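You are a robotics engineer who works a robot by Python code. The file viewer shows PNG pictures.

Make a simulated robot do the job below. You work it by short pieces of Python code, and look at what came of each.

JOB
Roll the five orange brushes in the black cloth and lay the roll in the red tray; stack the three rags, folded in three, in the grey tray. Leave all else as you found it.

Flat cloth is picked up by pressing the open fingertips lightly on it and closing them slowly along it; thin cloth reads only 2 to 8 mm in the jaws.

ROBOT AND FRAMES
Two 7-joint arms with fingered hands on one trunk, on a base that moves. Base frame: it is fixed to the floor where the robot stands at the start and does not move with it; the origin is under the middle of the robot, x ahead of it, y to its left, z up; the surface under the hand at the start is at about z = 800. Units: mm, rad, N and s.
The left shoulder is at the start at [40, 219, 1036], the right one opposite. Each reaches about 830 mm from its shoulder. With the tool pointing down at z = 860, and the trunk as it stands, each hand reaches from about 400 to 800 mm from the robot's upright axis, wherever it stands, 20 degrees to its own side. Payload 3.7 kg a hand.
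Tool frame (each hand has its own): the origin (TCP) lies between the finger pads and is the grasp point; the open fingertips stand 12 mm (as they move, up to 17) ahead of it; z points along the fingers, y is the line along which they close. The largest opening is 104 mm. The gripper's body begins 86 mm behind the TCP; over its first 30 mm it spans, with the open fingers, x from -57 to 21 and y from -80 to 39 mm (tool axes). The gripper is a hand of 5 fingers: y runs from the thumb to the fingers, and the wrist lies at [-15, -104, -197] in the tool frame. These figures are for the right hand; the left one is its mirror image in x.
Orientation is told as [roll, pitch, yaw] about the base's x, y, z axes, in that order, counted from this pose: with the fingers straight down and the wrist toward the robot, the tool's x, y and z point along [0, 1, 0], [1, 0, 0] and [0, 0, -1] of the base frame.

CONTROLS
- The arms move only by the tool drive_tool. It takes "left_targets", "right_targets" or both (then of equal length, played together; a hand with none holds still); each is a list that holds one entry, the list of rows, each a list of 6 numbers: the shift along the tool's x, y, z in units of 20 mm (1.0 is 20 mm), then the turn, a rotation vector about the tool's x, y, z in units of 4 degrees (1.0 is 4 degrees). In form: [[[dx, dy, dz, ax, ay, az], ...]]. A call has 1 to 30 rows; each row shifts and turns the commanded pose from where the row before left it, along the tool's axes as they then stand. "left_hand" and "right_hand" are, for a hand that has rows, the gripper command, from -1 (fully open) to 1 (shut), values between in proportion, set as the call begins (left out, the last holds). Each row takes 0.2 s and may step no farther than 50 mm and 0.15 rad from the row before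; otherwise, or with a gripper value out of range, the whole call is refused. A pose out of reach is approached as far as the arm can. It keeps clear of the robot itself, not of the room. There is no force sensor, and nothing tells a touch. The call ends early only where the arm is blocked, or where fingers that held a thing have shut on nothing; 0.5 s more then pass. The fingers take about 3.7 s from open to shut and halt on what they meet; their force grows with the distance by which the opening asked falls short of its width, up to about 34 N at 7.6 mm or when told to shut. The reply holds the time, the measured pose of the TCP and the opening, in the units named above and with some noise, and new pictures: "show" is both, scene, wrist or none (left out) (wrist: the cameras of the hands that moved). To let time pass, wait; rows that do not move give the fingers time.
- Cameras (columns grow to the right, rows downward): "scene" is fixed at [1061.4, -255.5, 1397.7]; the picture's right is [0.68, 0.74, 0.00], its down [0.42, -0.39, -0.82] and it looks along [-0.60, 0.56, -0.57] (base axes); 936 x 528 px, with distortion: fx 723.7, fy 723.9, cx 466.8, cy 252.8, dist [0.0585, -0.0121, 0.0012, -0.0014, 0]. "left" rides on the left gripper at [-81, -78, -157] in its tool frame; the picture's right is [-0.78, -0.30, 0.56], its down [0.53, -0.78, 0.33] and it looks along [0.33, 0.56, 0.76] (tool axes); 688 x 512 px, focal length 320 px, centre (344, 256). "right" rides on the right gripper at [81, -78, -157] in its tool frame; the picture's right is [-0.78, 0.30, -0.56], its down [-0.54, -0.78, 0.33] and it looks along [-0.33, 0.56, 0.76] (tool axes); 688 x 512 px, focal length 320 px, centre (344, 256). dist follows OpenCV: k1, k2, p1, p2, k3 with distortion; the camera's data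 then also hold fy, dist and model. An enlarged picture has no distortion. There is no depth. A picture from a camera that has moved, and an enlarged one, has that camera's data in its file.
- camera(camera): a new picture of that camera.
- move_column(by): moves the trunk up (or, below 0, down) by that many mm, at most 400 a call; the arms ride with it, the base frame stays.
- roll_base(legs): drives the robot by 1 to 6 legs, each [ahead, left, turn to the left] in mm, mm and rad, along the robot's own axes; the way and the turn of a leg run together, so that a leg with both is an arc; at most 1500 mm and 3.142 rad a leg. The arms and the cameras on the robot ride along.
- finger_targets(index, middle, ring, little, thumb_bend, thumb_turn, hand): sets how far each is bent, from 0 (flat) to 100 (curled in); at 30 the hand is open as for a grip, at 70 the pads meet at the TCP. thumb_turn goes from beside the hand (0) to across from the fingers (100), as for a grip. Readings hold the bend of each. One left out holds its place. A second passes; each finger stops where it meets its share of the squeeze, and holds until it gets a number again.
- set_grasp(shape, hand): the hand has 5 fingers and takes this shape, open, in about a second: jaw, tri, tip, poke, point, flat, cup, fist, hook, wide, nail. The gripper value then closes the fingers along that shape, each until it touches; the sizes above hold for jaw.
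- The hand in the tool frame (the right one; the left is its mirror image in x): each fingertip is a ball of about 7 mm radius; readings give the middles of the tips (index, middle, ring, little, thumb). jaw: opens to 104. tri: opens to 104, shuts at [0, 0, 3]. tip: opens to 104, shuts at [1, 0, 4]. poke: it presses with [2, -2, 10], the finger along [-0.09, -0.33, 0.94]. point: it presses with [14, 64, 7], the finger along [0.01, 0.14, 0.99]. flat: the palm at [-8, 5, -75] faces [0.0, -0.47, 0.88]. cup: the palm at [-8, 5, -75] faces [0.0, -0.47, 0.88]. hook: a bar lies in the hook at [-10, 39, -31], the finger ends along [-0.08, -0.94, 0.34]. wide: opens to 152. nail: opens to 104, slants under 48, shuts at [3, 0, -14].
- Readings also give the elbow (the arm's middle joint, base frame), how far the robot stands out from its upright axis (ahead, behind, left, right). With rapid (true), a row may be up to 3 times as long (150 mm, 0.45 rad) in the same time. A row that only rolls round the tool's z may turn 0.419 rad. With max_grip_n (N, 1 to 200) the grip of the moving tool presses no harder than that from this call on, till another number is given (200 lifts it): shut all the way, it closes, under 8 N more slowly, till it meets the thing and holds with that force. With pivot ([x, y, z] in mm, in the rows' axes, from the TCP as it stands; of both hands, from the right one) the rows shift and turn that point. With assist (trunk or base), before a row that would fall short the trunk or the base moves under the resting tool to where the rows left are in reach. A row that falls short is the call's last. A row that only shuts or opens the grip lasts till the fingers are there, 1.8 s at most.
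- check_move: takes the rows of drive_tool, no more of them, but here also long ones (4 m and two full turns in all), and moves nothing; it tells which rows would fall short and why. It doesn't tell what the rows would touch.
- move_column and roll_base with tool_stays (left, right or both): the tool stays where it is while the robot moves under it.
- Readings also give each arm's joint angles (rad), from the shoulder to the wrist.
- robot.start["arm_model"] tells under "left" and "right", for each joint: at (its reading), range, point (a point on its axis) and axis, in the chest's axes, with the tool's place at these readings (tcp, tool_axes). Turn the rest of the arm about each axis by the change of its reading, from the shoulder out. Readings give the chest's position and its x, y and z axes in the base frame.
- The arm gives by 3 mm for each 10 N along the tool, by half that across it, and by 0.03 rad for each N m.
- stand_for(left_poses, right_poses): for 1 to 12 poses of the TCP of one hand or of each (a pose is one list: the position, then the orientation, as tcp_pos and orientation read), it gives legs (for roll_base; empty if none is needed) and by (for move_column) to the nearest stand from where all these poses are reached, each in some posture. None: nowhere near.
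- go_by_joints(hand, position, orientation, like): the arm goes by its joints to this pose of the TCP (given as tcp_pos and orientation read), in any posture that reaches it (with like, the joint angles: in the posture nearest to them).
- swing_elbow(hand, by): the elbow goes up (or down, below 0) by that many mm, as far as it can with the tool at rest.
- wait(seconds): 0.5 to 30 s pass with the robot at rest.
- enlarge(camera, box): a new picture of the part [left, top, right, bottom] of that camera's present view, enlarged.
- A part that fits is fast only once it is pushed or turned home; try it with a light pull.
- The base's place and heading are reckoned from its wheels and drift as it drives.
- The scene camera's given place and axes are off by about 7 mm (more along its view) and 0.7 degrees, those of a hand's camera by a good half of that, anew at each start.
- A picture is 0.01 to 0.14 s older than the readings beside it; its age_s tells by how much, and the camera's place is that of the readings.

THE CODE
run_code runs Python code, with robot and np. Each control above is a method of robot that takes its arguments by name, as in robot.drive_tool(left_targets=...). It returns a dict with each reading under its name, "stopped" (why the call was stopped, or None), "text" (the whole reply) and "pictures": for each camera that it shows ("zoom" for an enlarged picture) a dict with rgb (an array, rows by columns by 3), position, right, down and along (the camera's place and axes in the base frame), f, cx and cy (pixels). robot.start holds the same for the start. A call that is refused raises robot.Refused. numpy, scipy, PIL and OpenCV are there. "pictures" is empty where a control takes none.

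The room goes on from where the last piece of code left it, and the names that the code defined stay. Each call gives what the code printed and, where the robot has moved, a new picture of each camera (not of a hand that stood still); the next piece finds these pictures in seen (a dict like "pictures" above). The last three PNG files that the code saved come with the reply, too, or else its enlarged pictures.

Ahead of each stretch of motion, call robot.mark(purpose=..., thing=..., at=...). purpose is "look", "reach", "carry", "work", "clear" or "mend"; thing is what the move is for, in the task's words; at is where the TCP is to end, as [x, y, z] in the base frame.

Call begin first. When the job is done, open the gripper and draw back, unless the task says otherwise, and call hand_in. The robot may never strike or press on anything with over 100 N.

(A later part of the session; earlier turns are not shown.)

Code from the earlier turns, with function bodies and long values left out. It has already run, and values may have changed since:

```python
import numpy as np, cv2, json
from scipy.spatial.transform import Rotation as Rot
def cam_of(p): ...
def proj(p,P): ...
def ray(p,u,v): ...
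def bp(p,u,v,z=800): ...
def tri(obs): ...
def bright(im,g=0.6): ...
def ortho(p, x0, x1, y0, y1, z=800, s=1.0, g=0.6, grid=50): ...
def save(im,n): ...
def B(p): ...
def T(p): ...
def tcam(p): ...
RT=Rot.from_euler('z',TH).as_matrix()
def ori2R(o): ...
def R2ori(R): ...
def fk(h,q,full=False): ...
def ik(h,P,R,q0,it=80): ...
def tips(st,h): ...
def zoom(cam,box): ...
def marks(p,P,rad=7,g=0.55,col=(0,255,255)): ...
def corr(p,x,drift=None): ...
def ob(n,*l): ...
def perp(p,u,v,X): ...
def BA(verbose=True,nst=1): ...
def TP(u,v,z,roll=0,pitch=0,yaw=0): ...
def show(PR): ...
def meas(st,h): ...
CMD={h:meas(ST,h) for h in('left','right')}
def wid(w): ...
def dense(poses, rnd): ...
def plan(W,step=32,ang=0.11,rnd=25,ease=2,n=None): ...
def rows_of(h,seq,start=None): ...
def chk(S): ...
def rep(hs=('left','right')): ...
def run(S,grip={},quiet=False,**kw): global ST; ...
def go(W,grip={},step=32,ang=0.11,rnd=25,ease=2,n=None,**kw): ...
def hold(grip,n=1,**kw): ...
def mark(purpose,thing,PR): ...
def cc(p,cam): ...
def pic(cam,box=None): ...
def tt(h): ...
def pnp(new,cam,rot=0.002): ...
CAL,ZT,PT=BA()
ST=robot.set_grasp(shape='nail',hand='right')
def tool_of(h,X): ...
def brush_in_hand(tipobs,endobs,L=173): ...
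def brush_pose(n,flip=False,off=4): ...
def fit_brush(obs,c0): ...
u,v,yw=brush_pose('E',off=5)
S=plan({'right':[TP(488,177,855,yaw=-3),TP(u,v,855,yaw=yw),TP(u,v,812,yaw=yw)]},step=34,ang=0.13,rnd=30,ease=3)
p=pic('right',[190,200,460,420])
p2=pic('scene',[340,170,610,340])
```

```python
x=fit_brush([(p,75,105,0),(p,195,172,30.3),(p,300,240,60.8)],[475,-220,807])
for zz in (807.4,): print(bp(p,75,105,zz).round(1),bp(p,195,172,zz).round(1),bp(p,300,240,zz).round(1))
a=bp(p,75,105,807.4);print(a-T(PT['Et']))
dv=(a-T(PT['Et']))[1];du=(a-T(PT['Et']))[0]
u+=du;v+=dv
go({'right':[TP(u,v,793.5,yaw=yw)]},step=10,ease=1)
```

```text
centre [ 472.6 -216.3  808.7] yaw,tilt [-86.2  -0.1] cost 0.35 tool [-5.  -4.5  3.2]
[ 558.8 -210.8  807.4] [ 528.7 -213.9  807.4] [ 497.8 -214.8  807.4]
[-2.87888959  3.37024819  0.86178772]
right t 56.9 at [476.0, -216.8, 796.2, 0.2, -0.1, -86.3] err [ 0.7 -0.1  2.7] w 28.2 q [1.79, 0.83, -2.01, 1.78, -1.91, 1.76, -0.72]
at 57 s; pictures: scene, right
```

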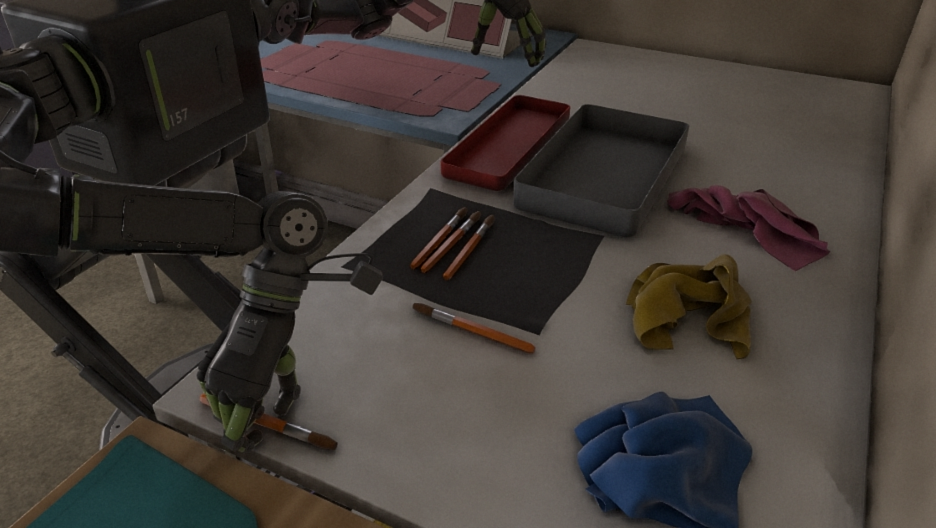

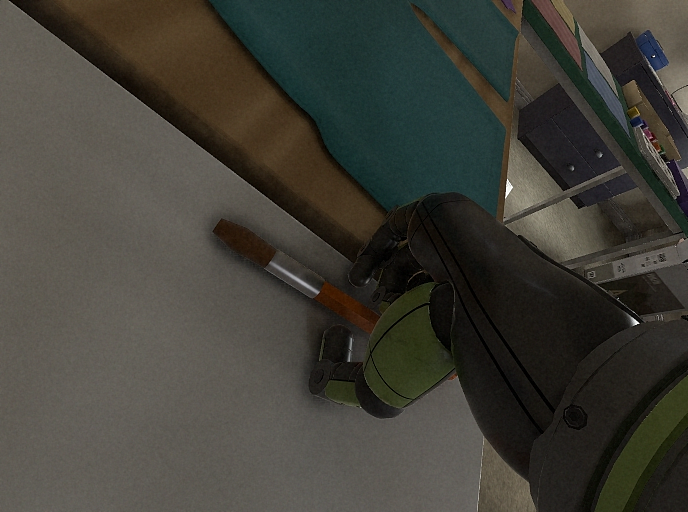

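```python
hold({'right':0},max_grip_n=5)
mark('carry','orange brush',TP(478,176,814))
go({'right':[TP(u,v,826,yaw=yw)]},step=8,ease=0)
go({'right':[TP(u,v+30,855,yaw=yw+8),TP(478,176,855,yaw=0),TP(478,176,828,yaw=0)]},step=26,ang=0.11,rnd=30,ease=3)
p=pic('right',[150,170,460,400]);save(marks(p,tt('right')[[0,4]],g=0.45),'o1.png')
p2=pic('scene',[380,170,560,300]);save(marks(p2,tt('right')[[0,4]],g=0.45),'o2.png')
```

```text
right t 57.6 at [476.0, -216.4, 795.0, 0.1, 0.0, -86.2] err [0.7 0.3 1.5] w 18.3 q [1.79, 0.83, -2.01, 1.78, -1.91, 1.76, -0.72]
right t 59.1 at [475.5, -217.0, 826.3, 0.0, 0.1, -86.2] err [ 0.3 -0.3  0.3] w 10.8 q [1.87, 0.84, -2.0, 1.79, -1.86, 1.8, -0.75]
right t 63.4 at [479.2, 176.8, 828.0, 0.2, 0.3, 0.2] err [1.2 0.8 0. ] w 10.8 q [1.79, 0.14, -1.83, 1.75, -2.06, 1.35, -1.42]
at 63 s; pictures: scene, right, o1.png, o2.png
```

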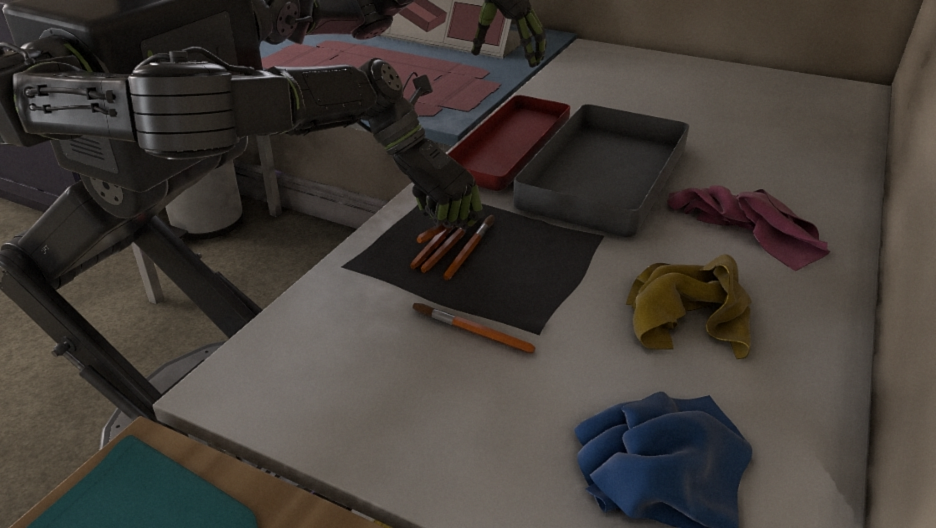

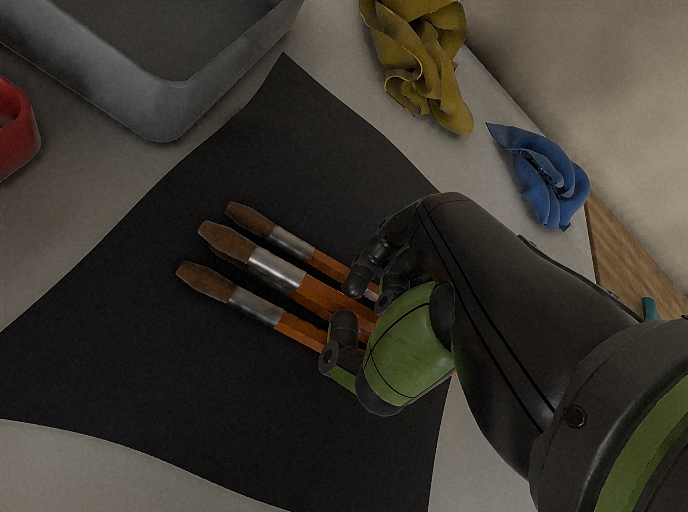

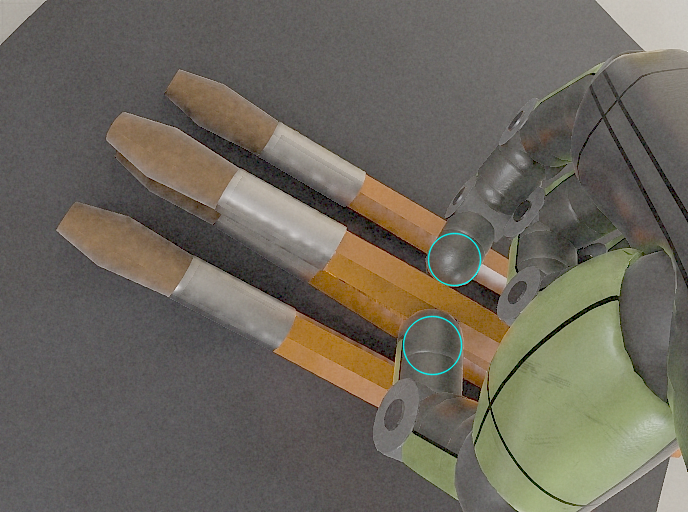

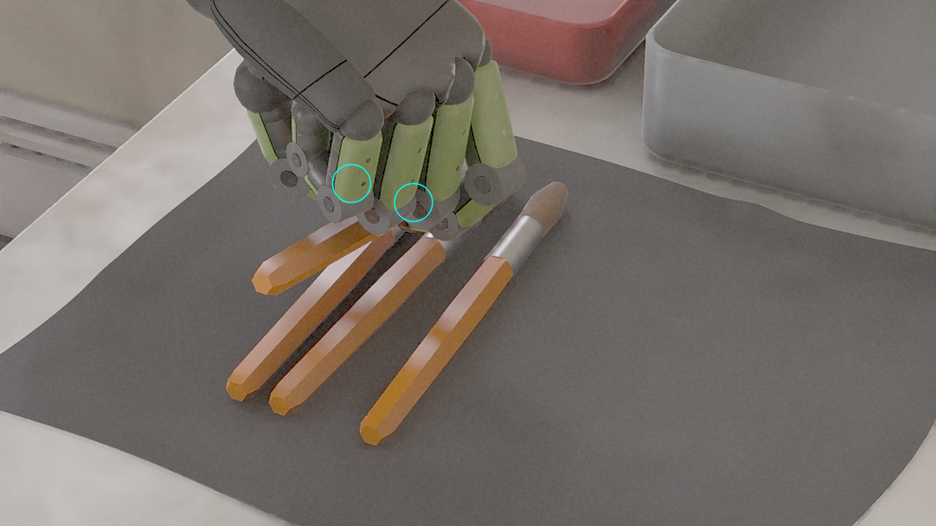

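```python
x=fit_brush([(p,114,126,0),(p,229,188,30.3),(p,336,248,60.8),(p2,263,284,173)],[478,176,840])
print('b2',bp(p,66,217,808.4).round(1),bp(p2,236,391,808.4).round(1),'b3',bp(p2,280,405,808.4).round(1),'b1',bp(p,172,82,808.4).round(1),bp(p2,371,435,808.4).round(1))
```

```text
centre [481.4 181.6 836. ] yaw,tilt [ -1.7 -10.6] cost 0.48 tool [ 4.9  2.3 -8. ]
b2 [463.  263.7 808.4] [470.1  91.  808.4] b3 [487.6  91.  808.4] b1 [510.4 262.5 808.4] [523.2  90.4 808.4]
at 63 s; pictures: none, as the robot has not moved
```

```python
def place_pose(c,off,roll=0,pitch=0,yaw=0):
    P,R=TP(*c,roll,pitch,yaw);return (P-R@np.array(off),R)
PR=place_pose([476.3,177,819.5],[4.9,2.3,-8],roll=7,yaw=3);print(show(PR))
go({'right':[PR]},step=8,ease=1)
mark('clear','orange brush',TP(476,175,825))
hold({'right':22},max_grip_n=200)
p=pic('right',[150,170,460,400]);save(marks(p,tt('right')[[0,4]],g=0.45),'o1.png')
p2=pic('scene',[380,170,560,300]);save(marks(p2,tt('right')[[0,4]],g=0.45),'o2.png')
```

```text
[474.2, 173.0, 811.0, 7.0, 0.0, 3.0]
right t 64.8 at [475.4, 173.7, 810.7, 7.1, 0.0, 2.8] err [ 1.2  0.7 -0.3] w 10.8 q [1.73, 0.24, -1.84, 1.84, -2.17, 1.23, -1.37]
right t 66.2 at [475.4, 173.5, 810.7, 7.1, 0.0, 2.8] err [ 1.2  0.5 -0.3] w 22.3 q [1.73, 0.24, -1.84, 1.84, -2.17, 1.23, -1.37]
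at 66 s; pictures: scene, right, o1.png, o2.png
```

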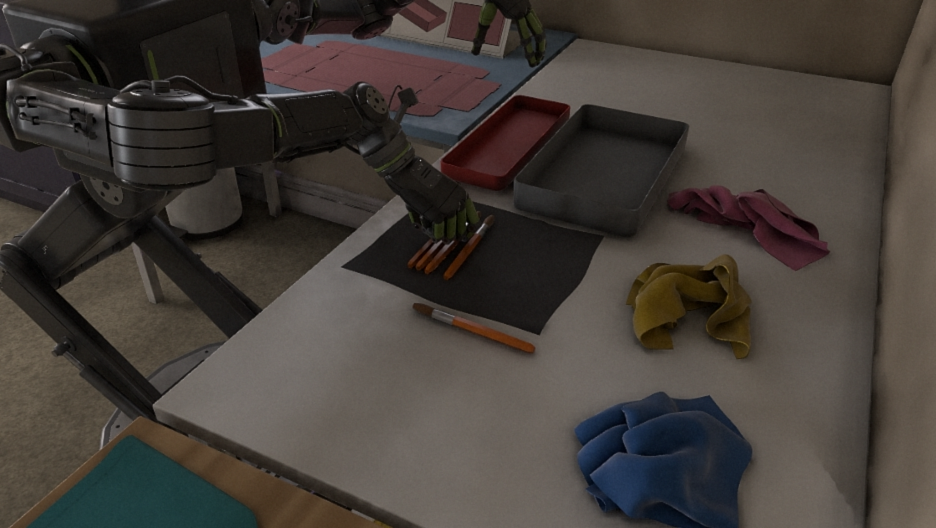

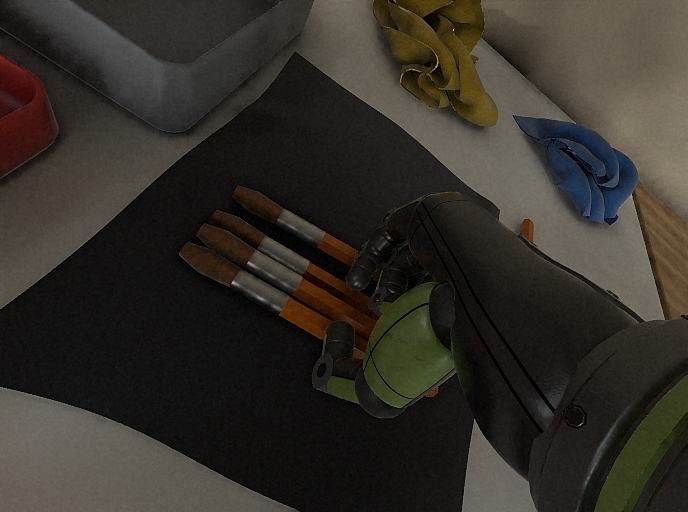

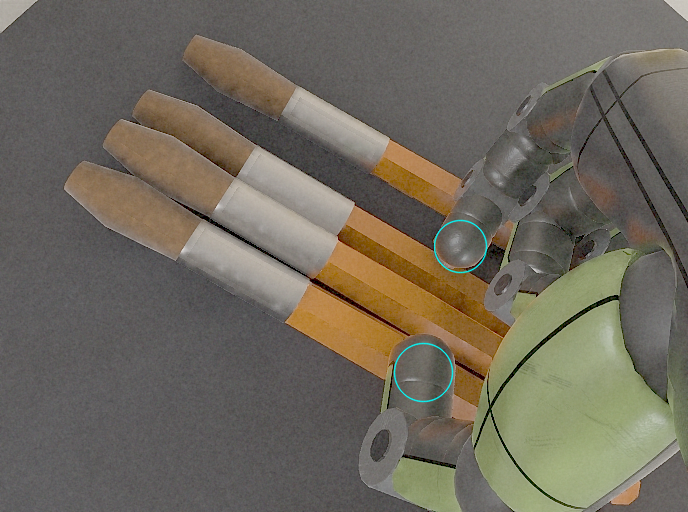

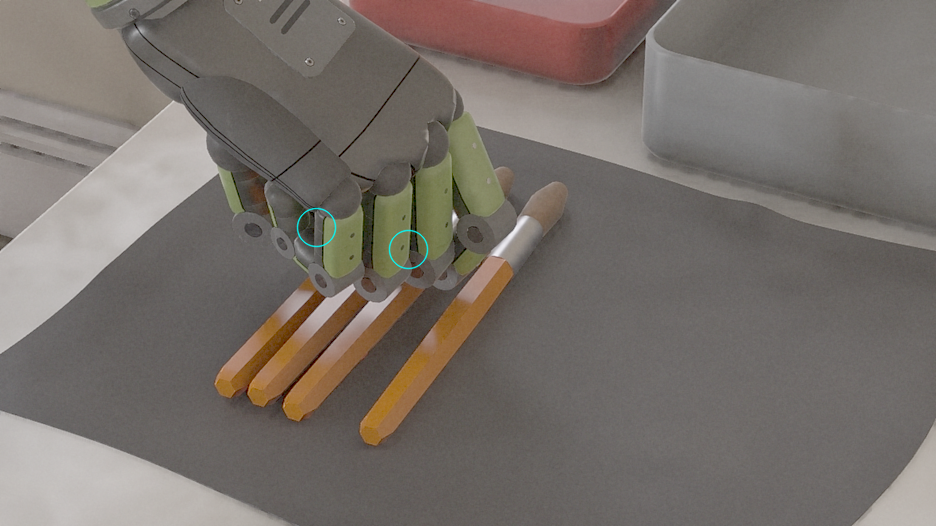

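```python
u,v,yw=brush_pose('B',flip=True,off=5);print(u,v,yw)
u-=2;v+=2
mark('reach','orange brush',TP(u,v,794))
S=plan({'right':[TP(475,170,855,roll=3,yaw=-3),TP(u,v,855,yaw=yw),TP(u,v,812,yaw=yw)]},step=34,ang=0.13,rnd=30,ease=3)
run(S,{'right':25})
p=pic('right',[150,180,460,420]);save(marks(p,np.vstack([tt('right')[[0,4]],T(PT['Be'])])),'o1.png')
save(ortho(p,480,720,-60,100,z=807.4,s=3.5,g=0.5,grid=20),'o2.png')
```

```text
592.3152883883929 17.444190408016716 -91.46089394623709
right t 70.4 at [590.9, 20.2, 811.7, -0.2, 0.1, -91.3] err [ 0.6  0.8 -0.3] w 26.0 q [1.62, -0.04, -1.82, 0.76, -1.81, 1.89, -0.82]
at 70 s; pictures: scene, right, o1.png, o2.png
```

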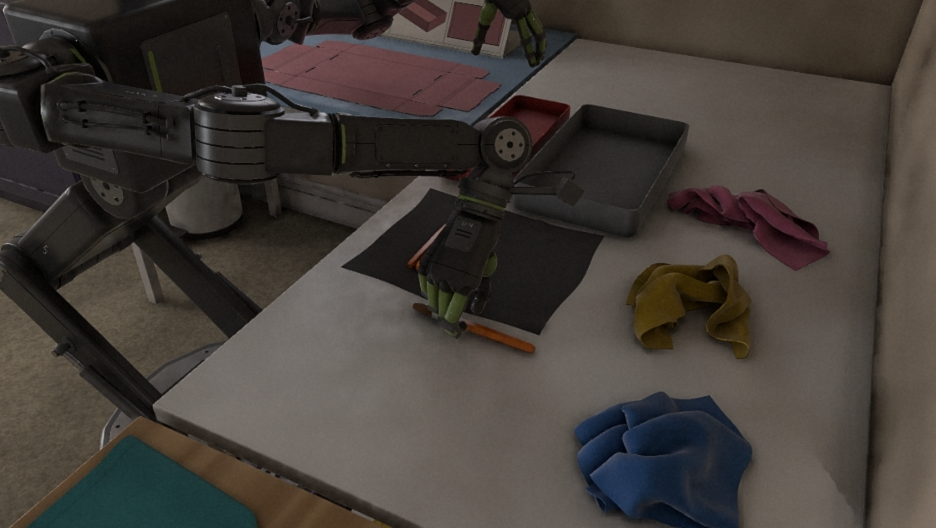

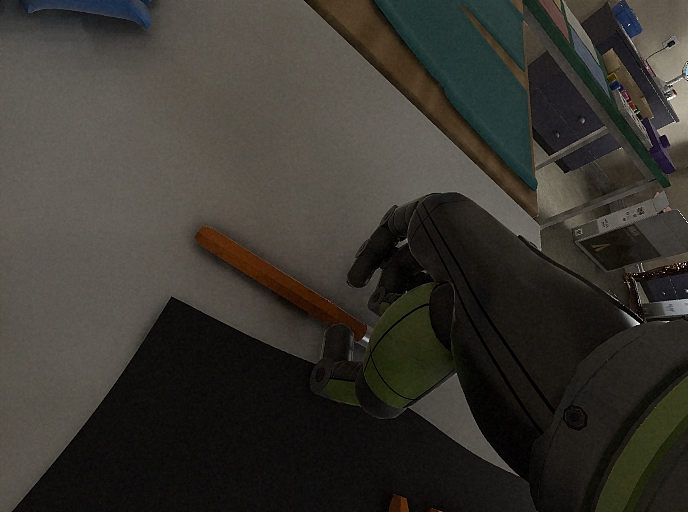

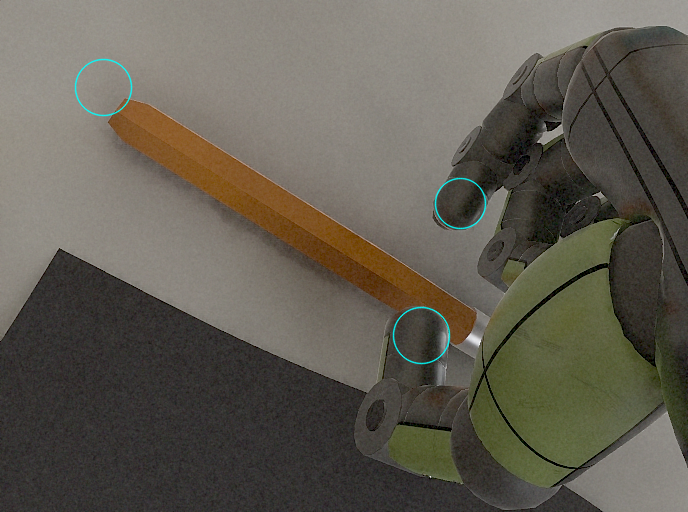

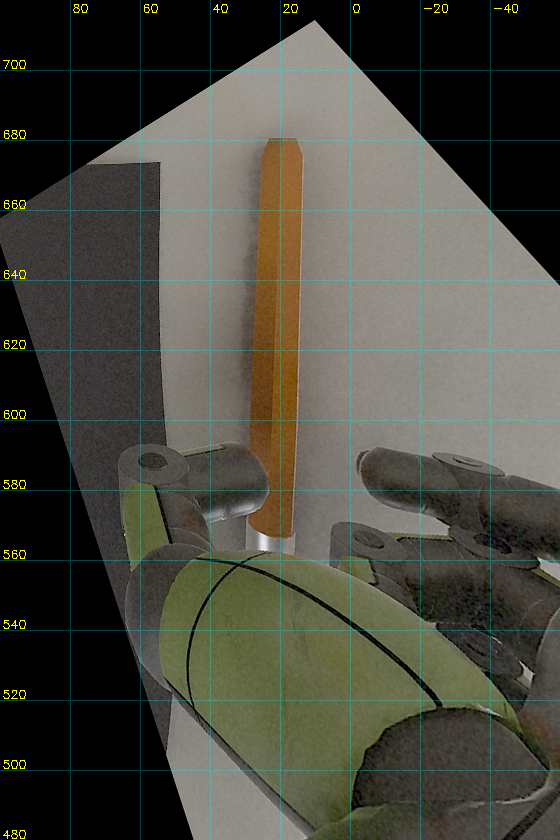

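```python
u,v=587,20.5
go({'right':[TP(u,v,793.5,yaw=yw)]},step=10,ease=1)
hold({'right':0},n=3,max_grip_n=5)
mark('carry','orange brush',TP(505,176,809))
go({'right':[TP(u,v,826,yaw=yw)]},step=8,ease=0)
go({'right':[TP(u-10,v+10,855,yaw=yw+10),TP(505,178,855,yaw=2),TP(505,178,826,yaw=2)]},step=26,ang=0.11,rnd=30,ease=3)
p=pic('right',[150,170,460,400]);save(marks(p,tt('right')[[0,4]],g=0.45),'o1.png')
p2=pic('scene',[380,170,560,300]);save(marks(p2,tt('right')[[0,4]],g=0.45),'o2.png')
```

```text
right t 71.3 at [587.7, 21.0, 795.2, -0.1, 0.0, -91.3] err [0.7 0.5 1.7] w 26.4 q [1.59, -0.04, -1.83, 0.78, -1.82, 1.87, -0.79]
right t 73.6 at [588.0, 21.5, 795.8, -0.1, 0.0, -91.2] err [1.  1.  2.3] w 9.3 q [1.59, -0.04, -1.83, 0.78, -1.82, 1.87, -0.79]
right t 75.2 at [588.4, 21.3, 825.9, -0.2, 0.1, -91.3] err [ 1.4  0.8 -0.1] w 8.4 q [1.65, -0.03, -1.81, 0.79, -1.79, 1.92, -0.81]
right t 79.6 at [505.4, 178.7, 826.1, -0.1, 0.0, 1.8] err [0.4 0.7 0.1] w 9.3 q [1.74, 0.14, -1.81, 1.66, -2.08, 1.32, -1.54]
at 80 s; pictures: scene, right, o1.png, o2.png
```

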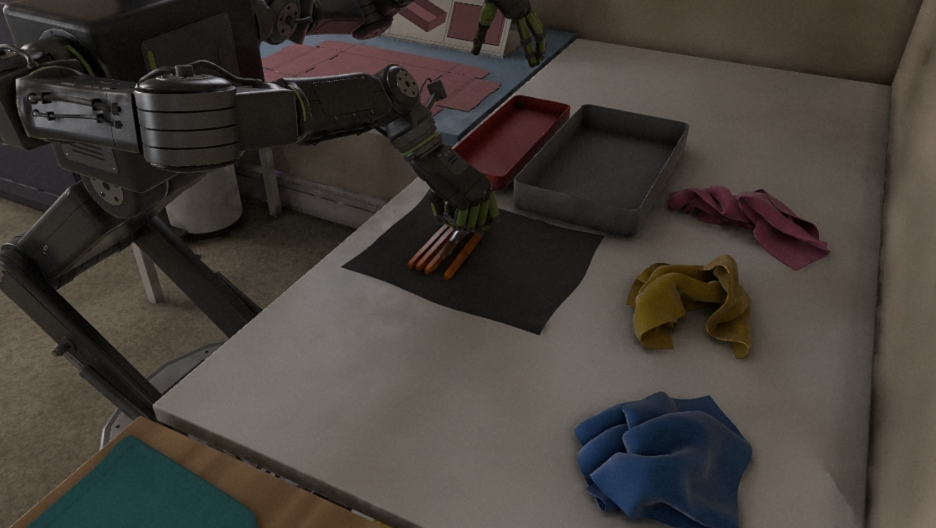

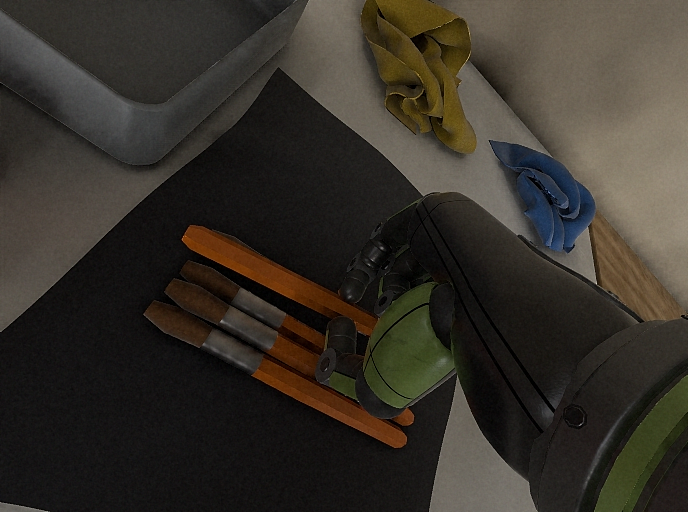

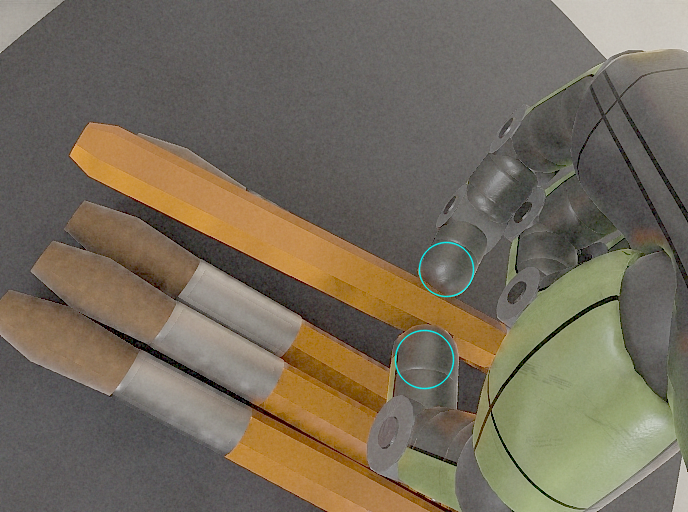

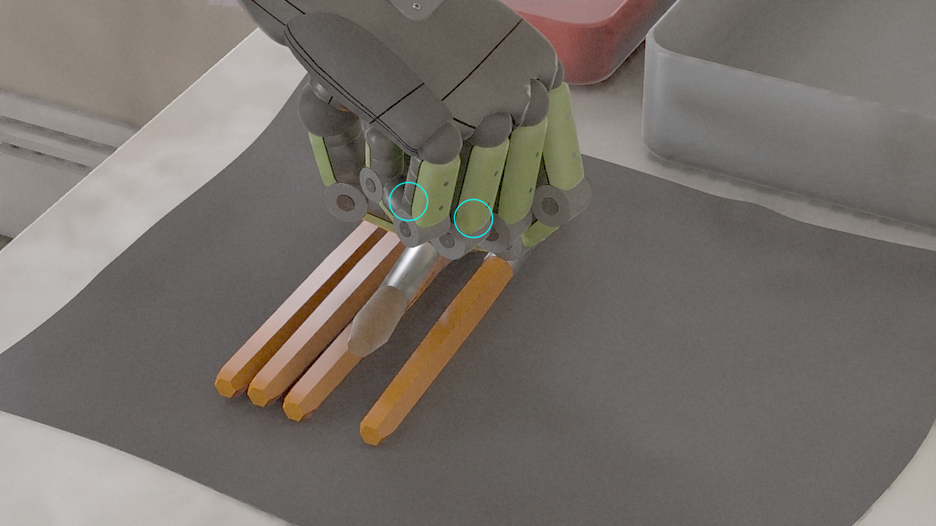

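```python
x=fit_brush([(p,80,140,0),(p2,358,349,173),(p2,392,297,173-30.3),(p,440,306,88)],[505,183,836])
print('b3',bp(p,75,217,808.4).round(1),bp(p2,294,410,808.4).round(1),'b4',bp(p,41,258,808.4).round(1),bp(p2,258,396,808.4).round(1),'b2',bp(p2,226,387,808.4).round(1))
```

```text
centre [502.  183.3 840.9] yaw,tilt [9.  2.7] cost 1.93 tool [  4.6  -3.3 -14.8]
b3 [487.2 263.  808.4] [493.2  90.7 808.4] b4 [475.1 263.3 808.4] [478.3  92.  808.4] b2 [465.9  91.4 808.4]
at 80 s; pictures: none, as the robot has not moved
```

```python
go({'right':[TP(505,171.5,809,yaw=-2)]},step=9,ease=1)
mark('clear','orange brush',TP(490,150,860))
hold({'right':20},max_grip_n=200)
go({'right':[TP(505,171.5,850,yaw=0),TP(420,85,880,yaw=15)]},step=30)
p=pic('right');save(ortho(p,330,700,20,340,z=803,s=2.2,g=0.45),'o1.png')
p2=pic('scene',[340,170,610,340]);save(ortho(p2,330,700,20,340,z=803,s=2.2,g=0.45),'o2.png')
```

```text
right t 80.8 at [505.4, 171.5, 809.1, -0.2, 0.1, -1.8] err [ 0.4 -0.   0.1] w 9.3 q [1.72, 0.14, -1.83, 1.66, -2.1, 1.34, -1.47]
right t 82.2 at [505.4, 171.5, 809.2, -0.2, 0.1, -1.8] err [ 0.4 -0.   0.2] w 20.1 q [1.72, 0.14, -1.83, 1.66, -2.1, 1.34, -1.47]
right t 84.3 at [420.0, 85.3, 880.6, 0.3, -0.3, 15.1] err [0.  0.3 0.6] w 20.5 q [1.88, 0.56, -1.74, 2.19, -2.01, 1.3, -1.67]
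at 84 s; pictures: scene, right, o1.png, o2.png
```

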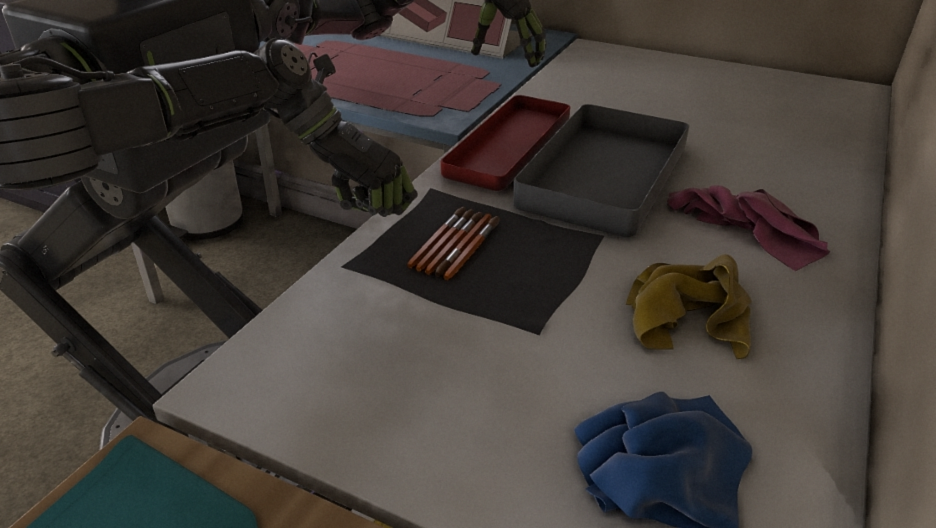

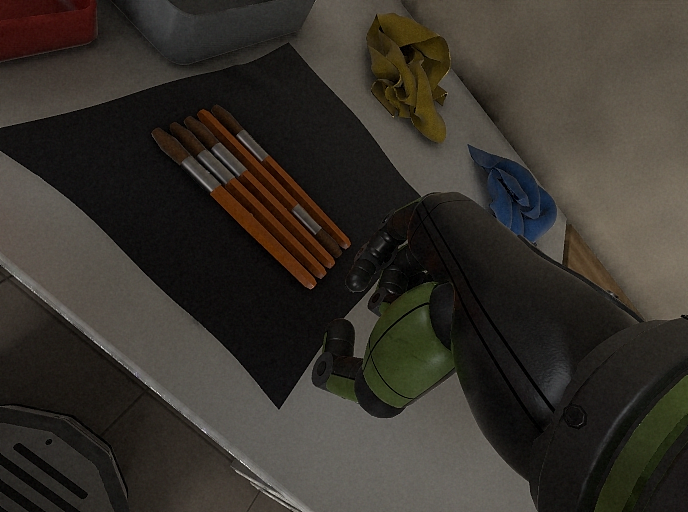

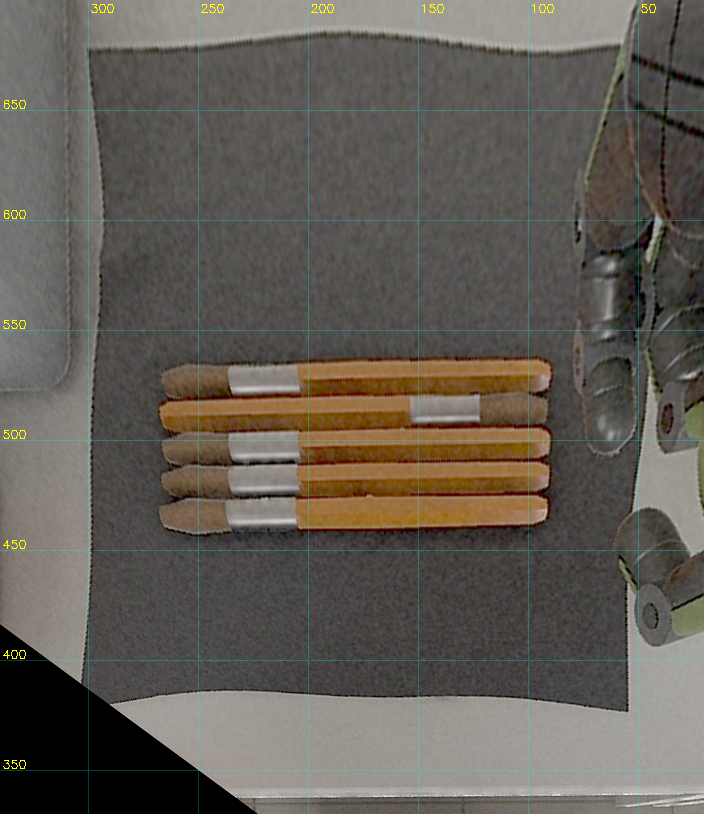

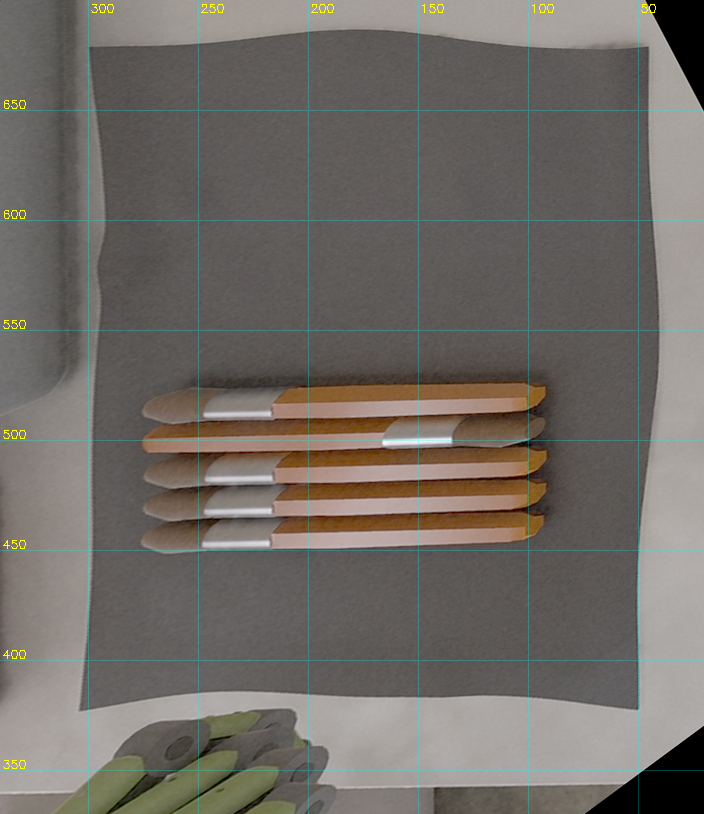

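```python
def TQ(u,v,z,pitch=0,yaw=0,roll=0):
    # yaw (and lean) first, then pitch about the table's cross axis
    return (B([u,v,z]),RT@Rot.from_euler('y',pitch,degrees=True).as_matrix()@ori2R(np.radians([roll,0,yaw])))
CMD['left']=meas(robot.wait(seconds=0.5) if False else ST,'left')
W={'right':[TQ(412,80,865,yaw=18),TQ(408,78,838,yaw=18)],'left':[TQ(408,270,900,yaw=-16),TQ(408,255,838,yaw=-18)]}
S=plan(W,rnd=50);print(len(S['left']));print(chk(S)['text'])
W2={'right':W['right']+[TQ(422,78,816,yaw=18),TQ(450,78,850,20,18),TQ(500,78,838,40,18)],'left':W['left']+[TQ(422,255,816,yaw=-18),TQ(450,255,850,20,-18),TQ(500,255,838,40,-18)]}
print(chk(plan(W2))['text'])
```

```text
15
every row is in reach
left fingertips at the last pose, as now bent (base frame): [[354.0, 374.0, 836.0], [354.0, 391.0, 835.0], [355.0, 408.0, 839.0], [351.0, 423.0, 858.0], [237.0, 376.0, 837.0]]
right fingertips at the last pose, as now bent (base frame): [[368.0, 226.0, 853.0], [359.0, 203.0, 887.0], [367.0, 189.0, 894.0], [373.0, 179.0, 900.0], [341.0, 204.0, 855.0]]
every row is in reach
left fingertips at the last pose, as now bent (base frame): [[427.0, 401.0, 802.0], [425.0, 417.0, 797.0], [427.0, 435.0, 796.0], [434.0, 454.0, 810.0], [334.0, 412.0, 873.0]]
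right fingertips at the last pose, as now bent (base frame): [[460.0, 259.0, 839.0], [475.0, 246.0, 875.0], [486.0, 233.0, 879.0], [496.0, 224.0, 882.0], [441.0, 241.0, 862.0]]
at 84 s; pictures: scene
```

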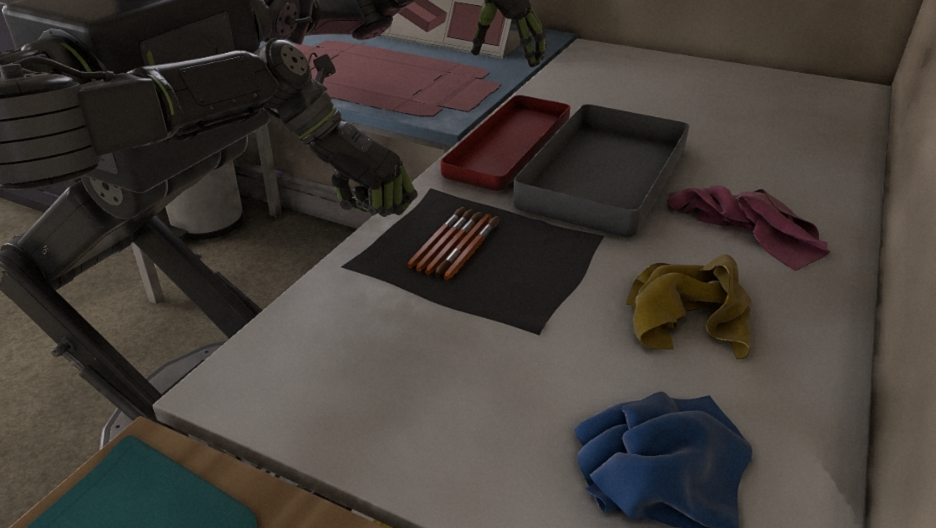

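```python
mark('reach','black cloth',TQ(408,78,816))
ST=robot.set_grasp(shape='jaw',hand='right')
run(S,{'left':28,'right':28})
print(tt('left').round(1),tt('right').round(1))
pl=pic('left');pr=pic('right')
save(np.hstack([ortho(pl,330,620,20,360,z=803,s=2.0,g=0.45),ortho(pr,330,620,20,360,z=803,s=2.0,g=0.45)]),'o1.png')
p=pic('left',[230,200,470,400]);save(marks(p,tt('left'),g=0.45),'o2.png')
```

```text
right t 89.4 at [408.8, 78.1, 838.4, 0.0, 0.1, 18.0] err [0.8 0.1 0.4] w 27.6 q [1.8, 0.58, -1.8, 2.24, -2.14, 1.26, -1.66]
left t 89.4 at [408.1, 254.4, 838.4, 0.0, 0.1, -17.8] err [ 0.1 -0.6  0.4] w 28.5 q [-0.85, 2.41, 0.75, 2.35, 0.99, -0.82, 1.53]
[[426.1 242.  834.7]
 [431.9 258.1 834.3]
 [437.4 273.4 837.5]
 [444.4 287.4 850.7]
 [386.8 261.3 835.2]] [[427.2  90.5 834.4]
 [432.9  74.7 834.9]
 [437.1  59.  837.9]
 [444.4  44.2 849.9]
 [388.5  71.1 835.2]]
at 89 s; pictures: scene, right, left, o1.png, o2.png
```

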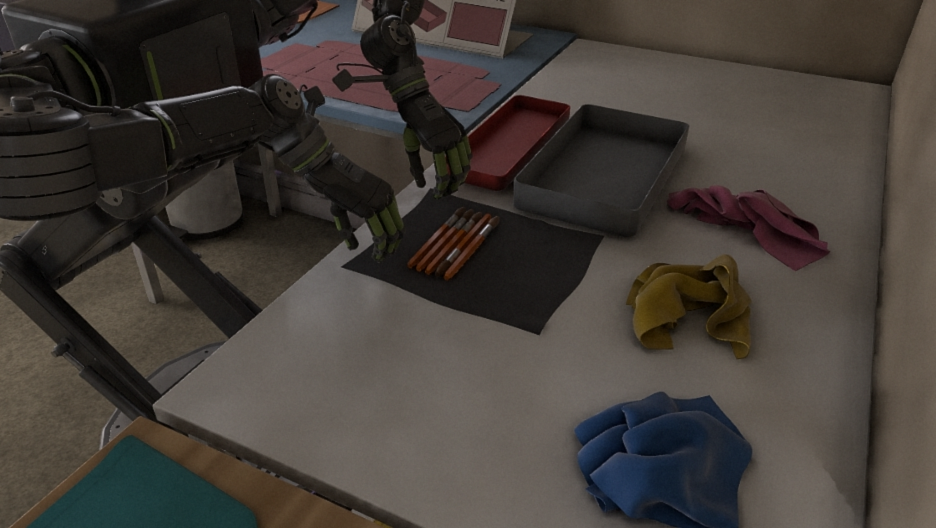

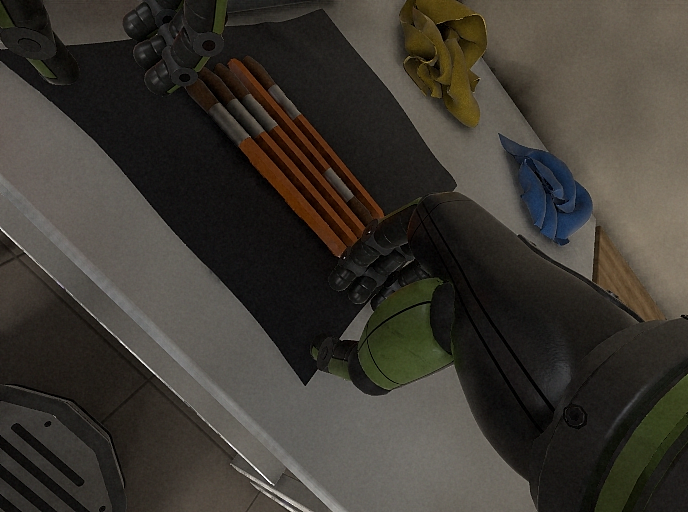

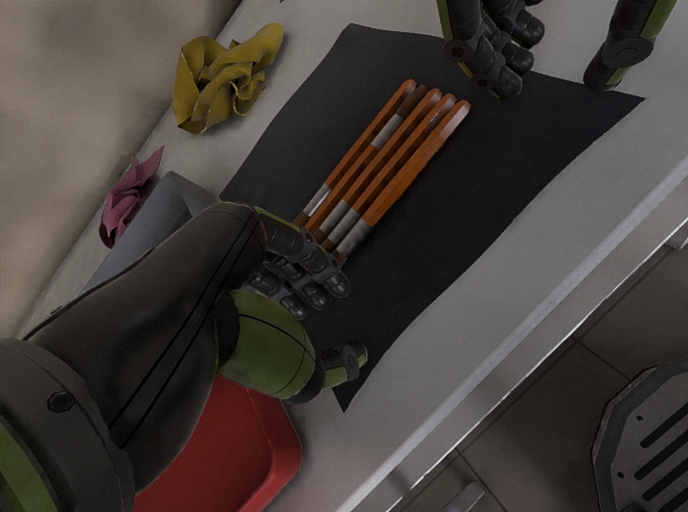

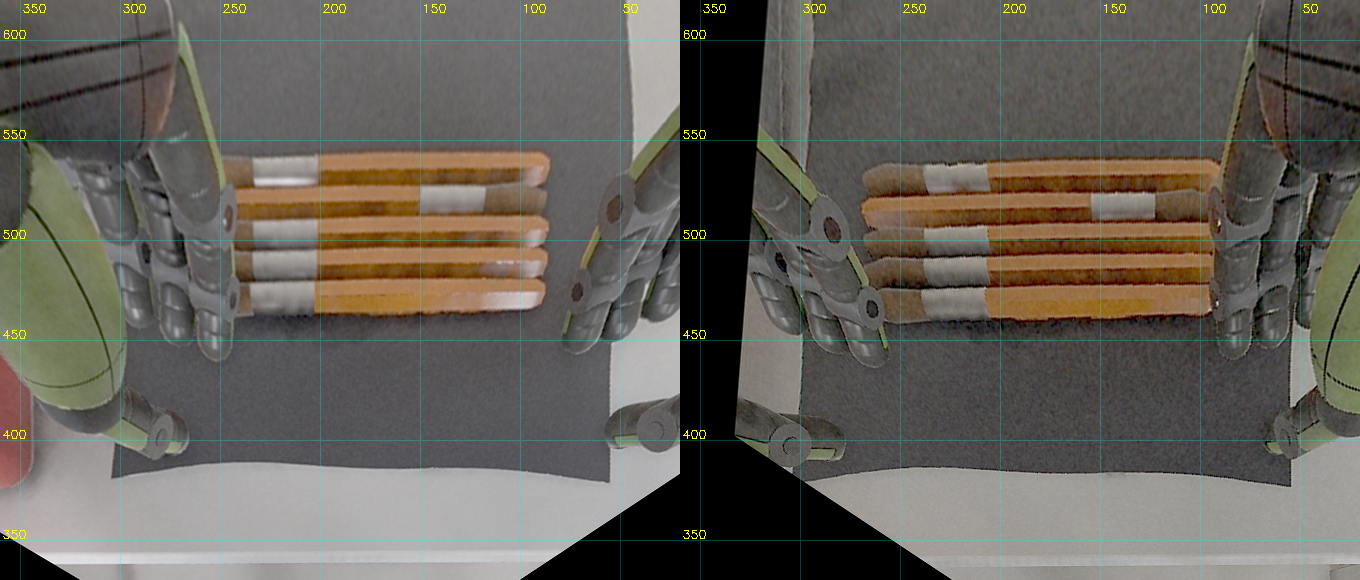

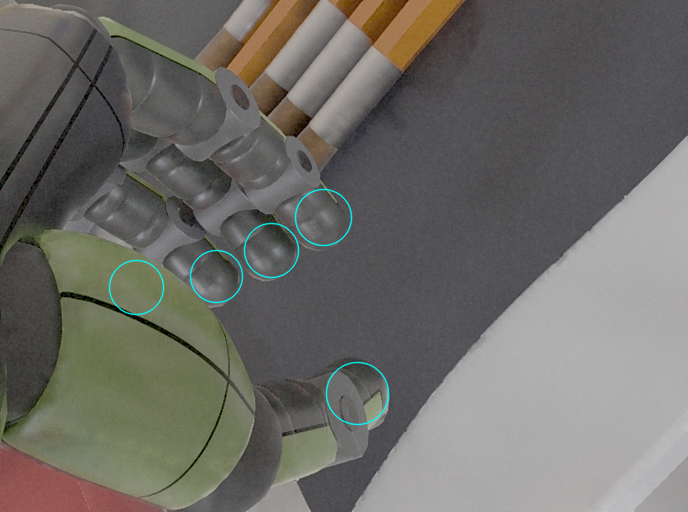

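```python
go({'right':[TQ(406,78,815,yaw=18)],'left':[TQ(414,255,815,yaw=-18)]},step=10,ease=1)
print(tt('left').round(1),tt('right').round(1))
def side_views(n1='o1.png',n2='o2.png',size=190,g=0.45,mk=False):
    out=[]
    for cam,h,n in(('right','left',n1),('left','right',n2)):
        full=cc(dict(robot.camera(camera=cam)['pictures'][cam]),cam);uv=proj(full,T(meas(ST,h)[0]))[0]
        w=size;hh=size*512/688;x0=np.clip(uv[0]-w/2,0,688-w);y0=np.clip(uv[1]-hh/2,0,512-hh)
        p=pic(cam,[x0,y0,x0+w,y0+hh]);out.append(p);save(marks(p,tt(h),g=g) if mk else bright(p['rgb'],g),n)
    return out
side_views(mk=True);
```

```text
right t 90.7 at [406.7, 78.2, 815.3, 0.0, 0.1, 18.0] err [0.7 0.2 0.3] w 27.6 q [1.74, 0.58, -1.84, 2.25, -2.23, 1.25, -1.62]
left t 90.7 at [413.3, 255.0, 815.8, 0.0, 0.1, -17.8] err [-0.7  0.   0.8] w 28.5 q [-0.93, 2.42, 0.74, 2.33, 0.9, -0.82, 1.57]
[[431.3 242.6 812.1]
 [437.1 258.7 811.7]
 [442.7 274.  814.9]
 [449.6 288.1 828.1]
 [392.  262.  812.6]] [[425.1  90.6 811.3]
 [430.8  74.8 811.8]
 [435.1  59.2 814.8]
 [442.3  44.4 826.8]
 [386.4  71.2 812.1]]
at 91 s; pictures: scene, right, left, o1.png, o2.png
```

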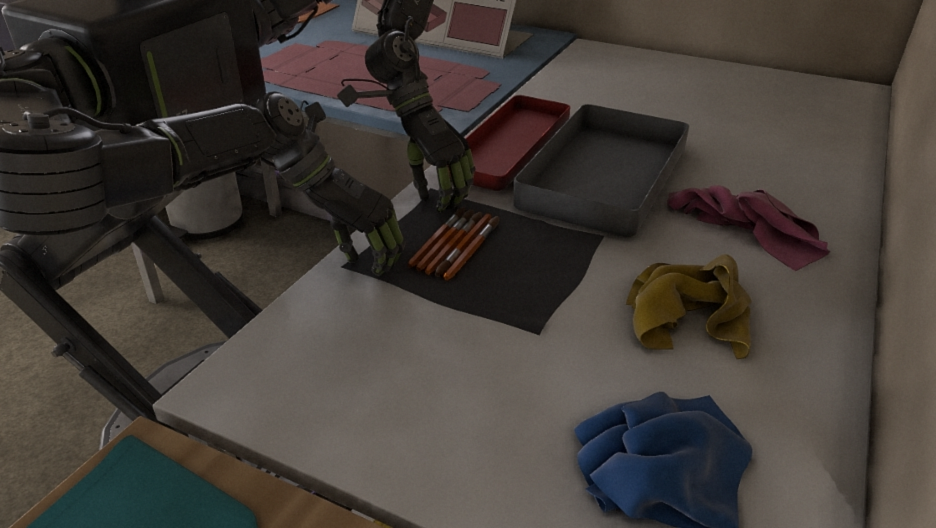

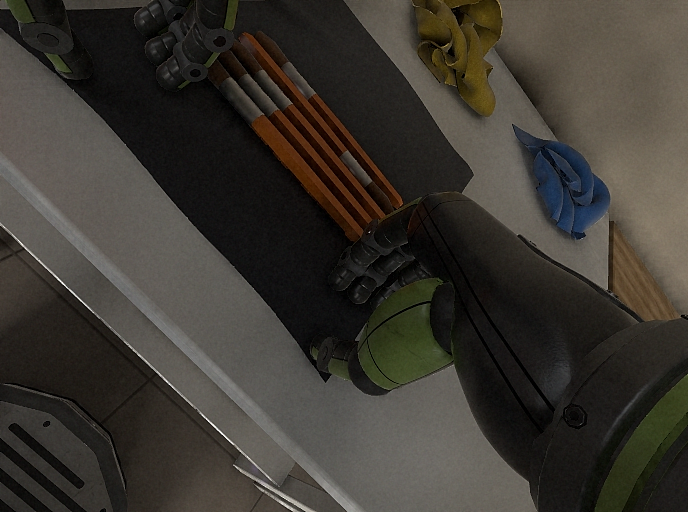

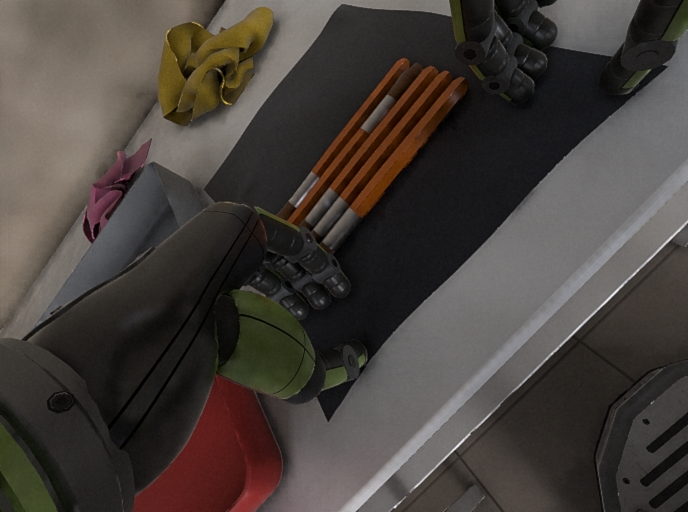

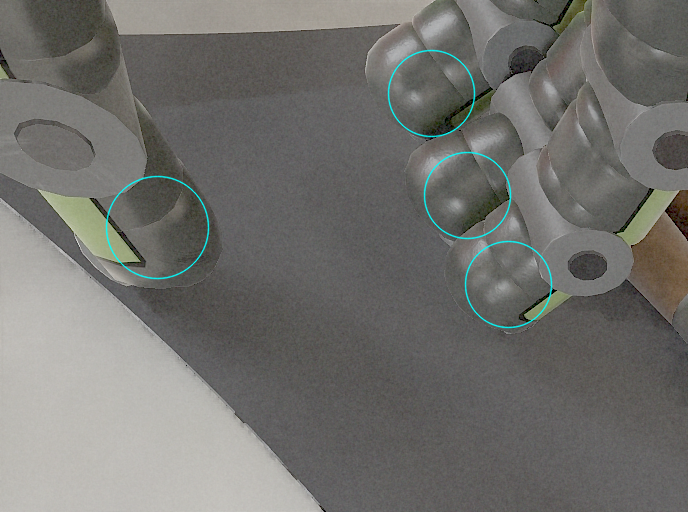

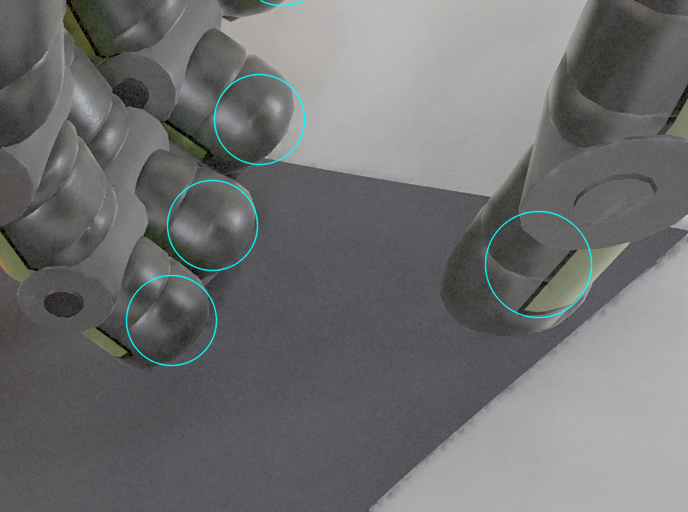

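```python
go({'right':[TQ(406,78,812.5,yaw=18)],'left':[TQ(415,255,812.5,yaw=-18)]},n=1)
print(tt('left').round(1),tt('right').round(1))
```

```text
right t 91.3 at [406.8, 78.3, 814.8, 0.0, 0.0, 18.0] err [0.8 0.3 2.3] w 27.9 q [1.74, 0.58, -1.84, 2.25, -2.23, 1.25, -1.62]
left t 91.3 at [414.6, 254.2, 814.6, 0.0, 0.0, -17.8] err [-0.4 -0.8  2.1] w 28.8 q [-0.94, 2.43, 0.74, 2.32, 0.89, -0.82, 1.58]
[[431.8 242.1 809.6]
 [438.3 257.9 810.5]
 [443.9 273.3 813.7]
 [450.8 287.3 826.9]
 [393.3 261.2 811.4]] [[425.3  90.7 810.8]
 [430.9  74.9 811.3]
 [435.2  59.2 814.3]
 [442.4  44.4 826.3]
 [386.6  71.3 811.6]]
at 91 s; pictures: scene
```

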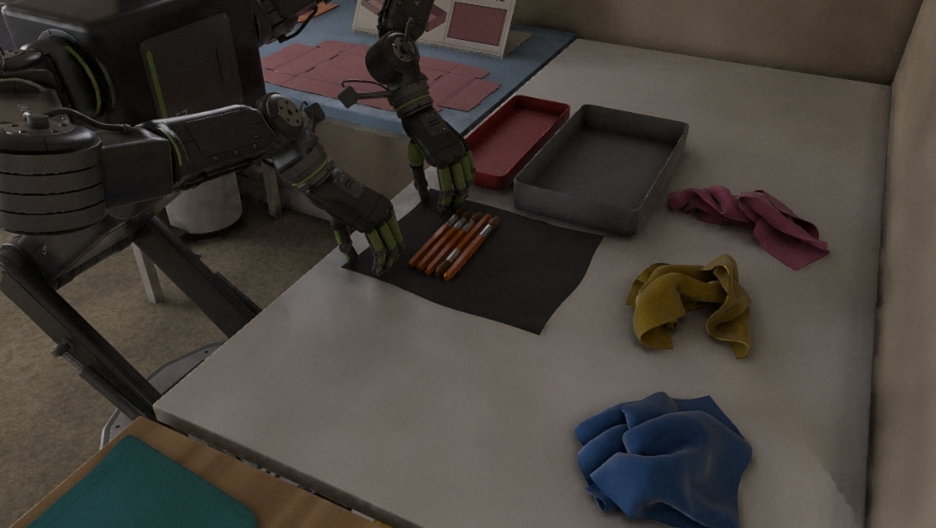

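```python
mark('work','black cloth',TQ(418,78,813))
go({'right':[TQ(418,78,813,yaw=18)],'left':[TQ(426,255,813,yaw=-18)]},{'left':0,'right':0},n=7,ease=0,max_grip_n=20)
print(tt('left').round(1),tt('right').round(1))
side_views();
p2=pic('scene',[320,150,540,310]);save(bright(p2['rgb'],0.45),'o3.png')
```

```text
right t 93.2 at [417.8, 78.4, 816.3, 0.2, 0.0, 18.0] err [-0.2  0.4  3.3] w 0.0 q [1.74, 0.58, -1.83, 2.21, -2.22, 1.23, -1.66]
left t 93.2 at [424.4, 254.8, 814.7, 0.0, 0.1, -17.8] err [-1.6 -0.2  1.7] w 0.0 q [-0.94, 2.44, 0.74, 2.28, 0.91, -0.8, 1.55]
[[425.3 245.4 810.7]
 [428.5 264.6 810.5]
 [433.2 281.9 813.9]
 [440.  295.1 826.2]
 [422.1 256.9 811.8]] [[419.8  86.9 811. ]
 [424.1  68.1 812.5]
 [426.4  52.9 814.9]
 [432.2  37.3 828.5]
 [411.1  76.7 812. ]]
at 94 s; pictures: scene, right, left, o1.png, o2.png, o3.png
```

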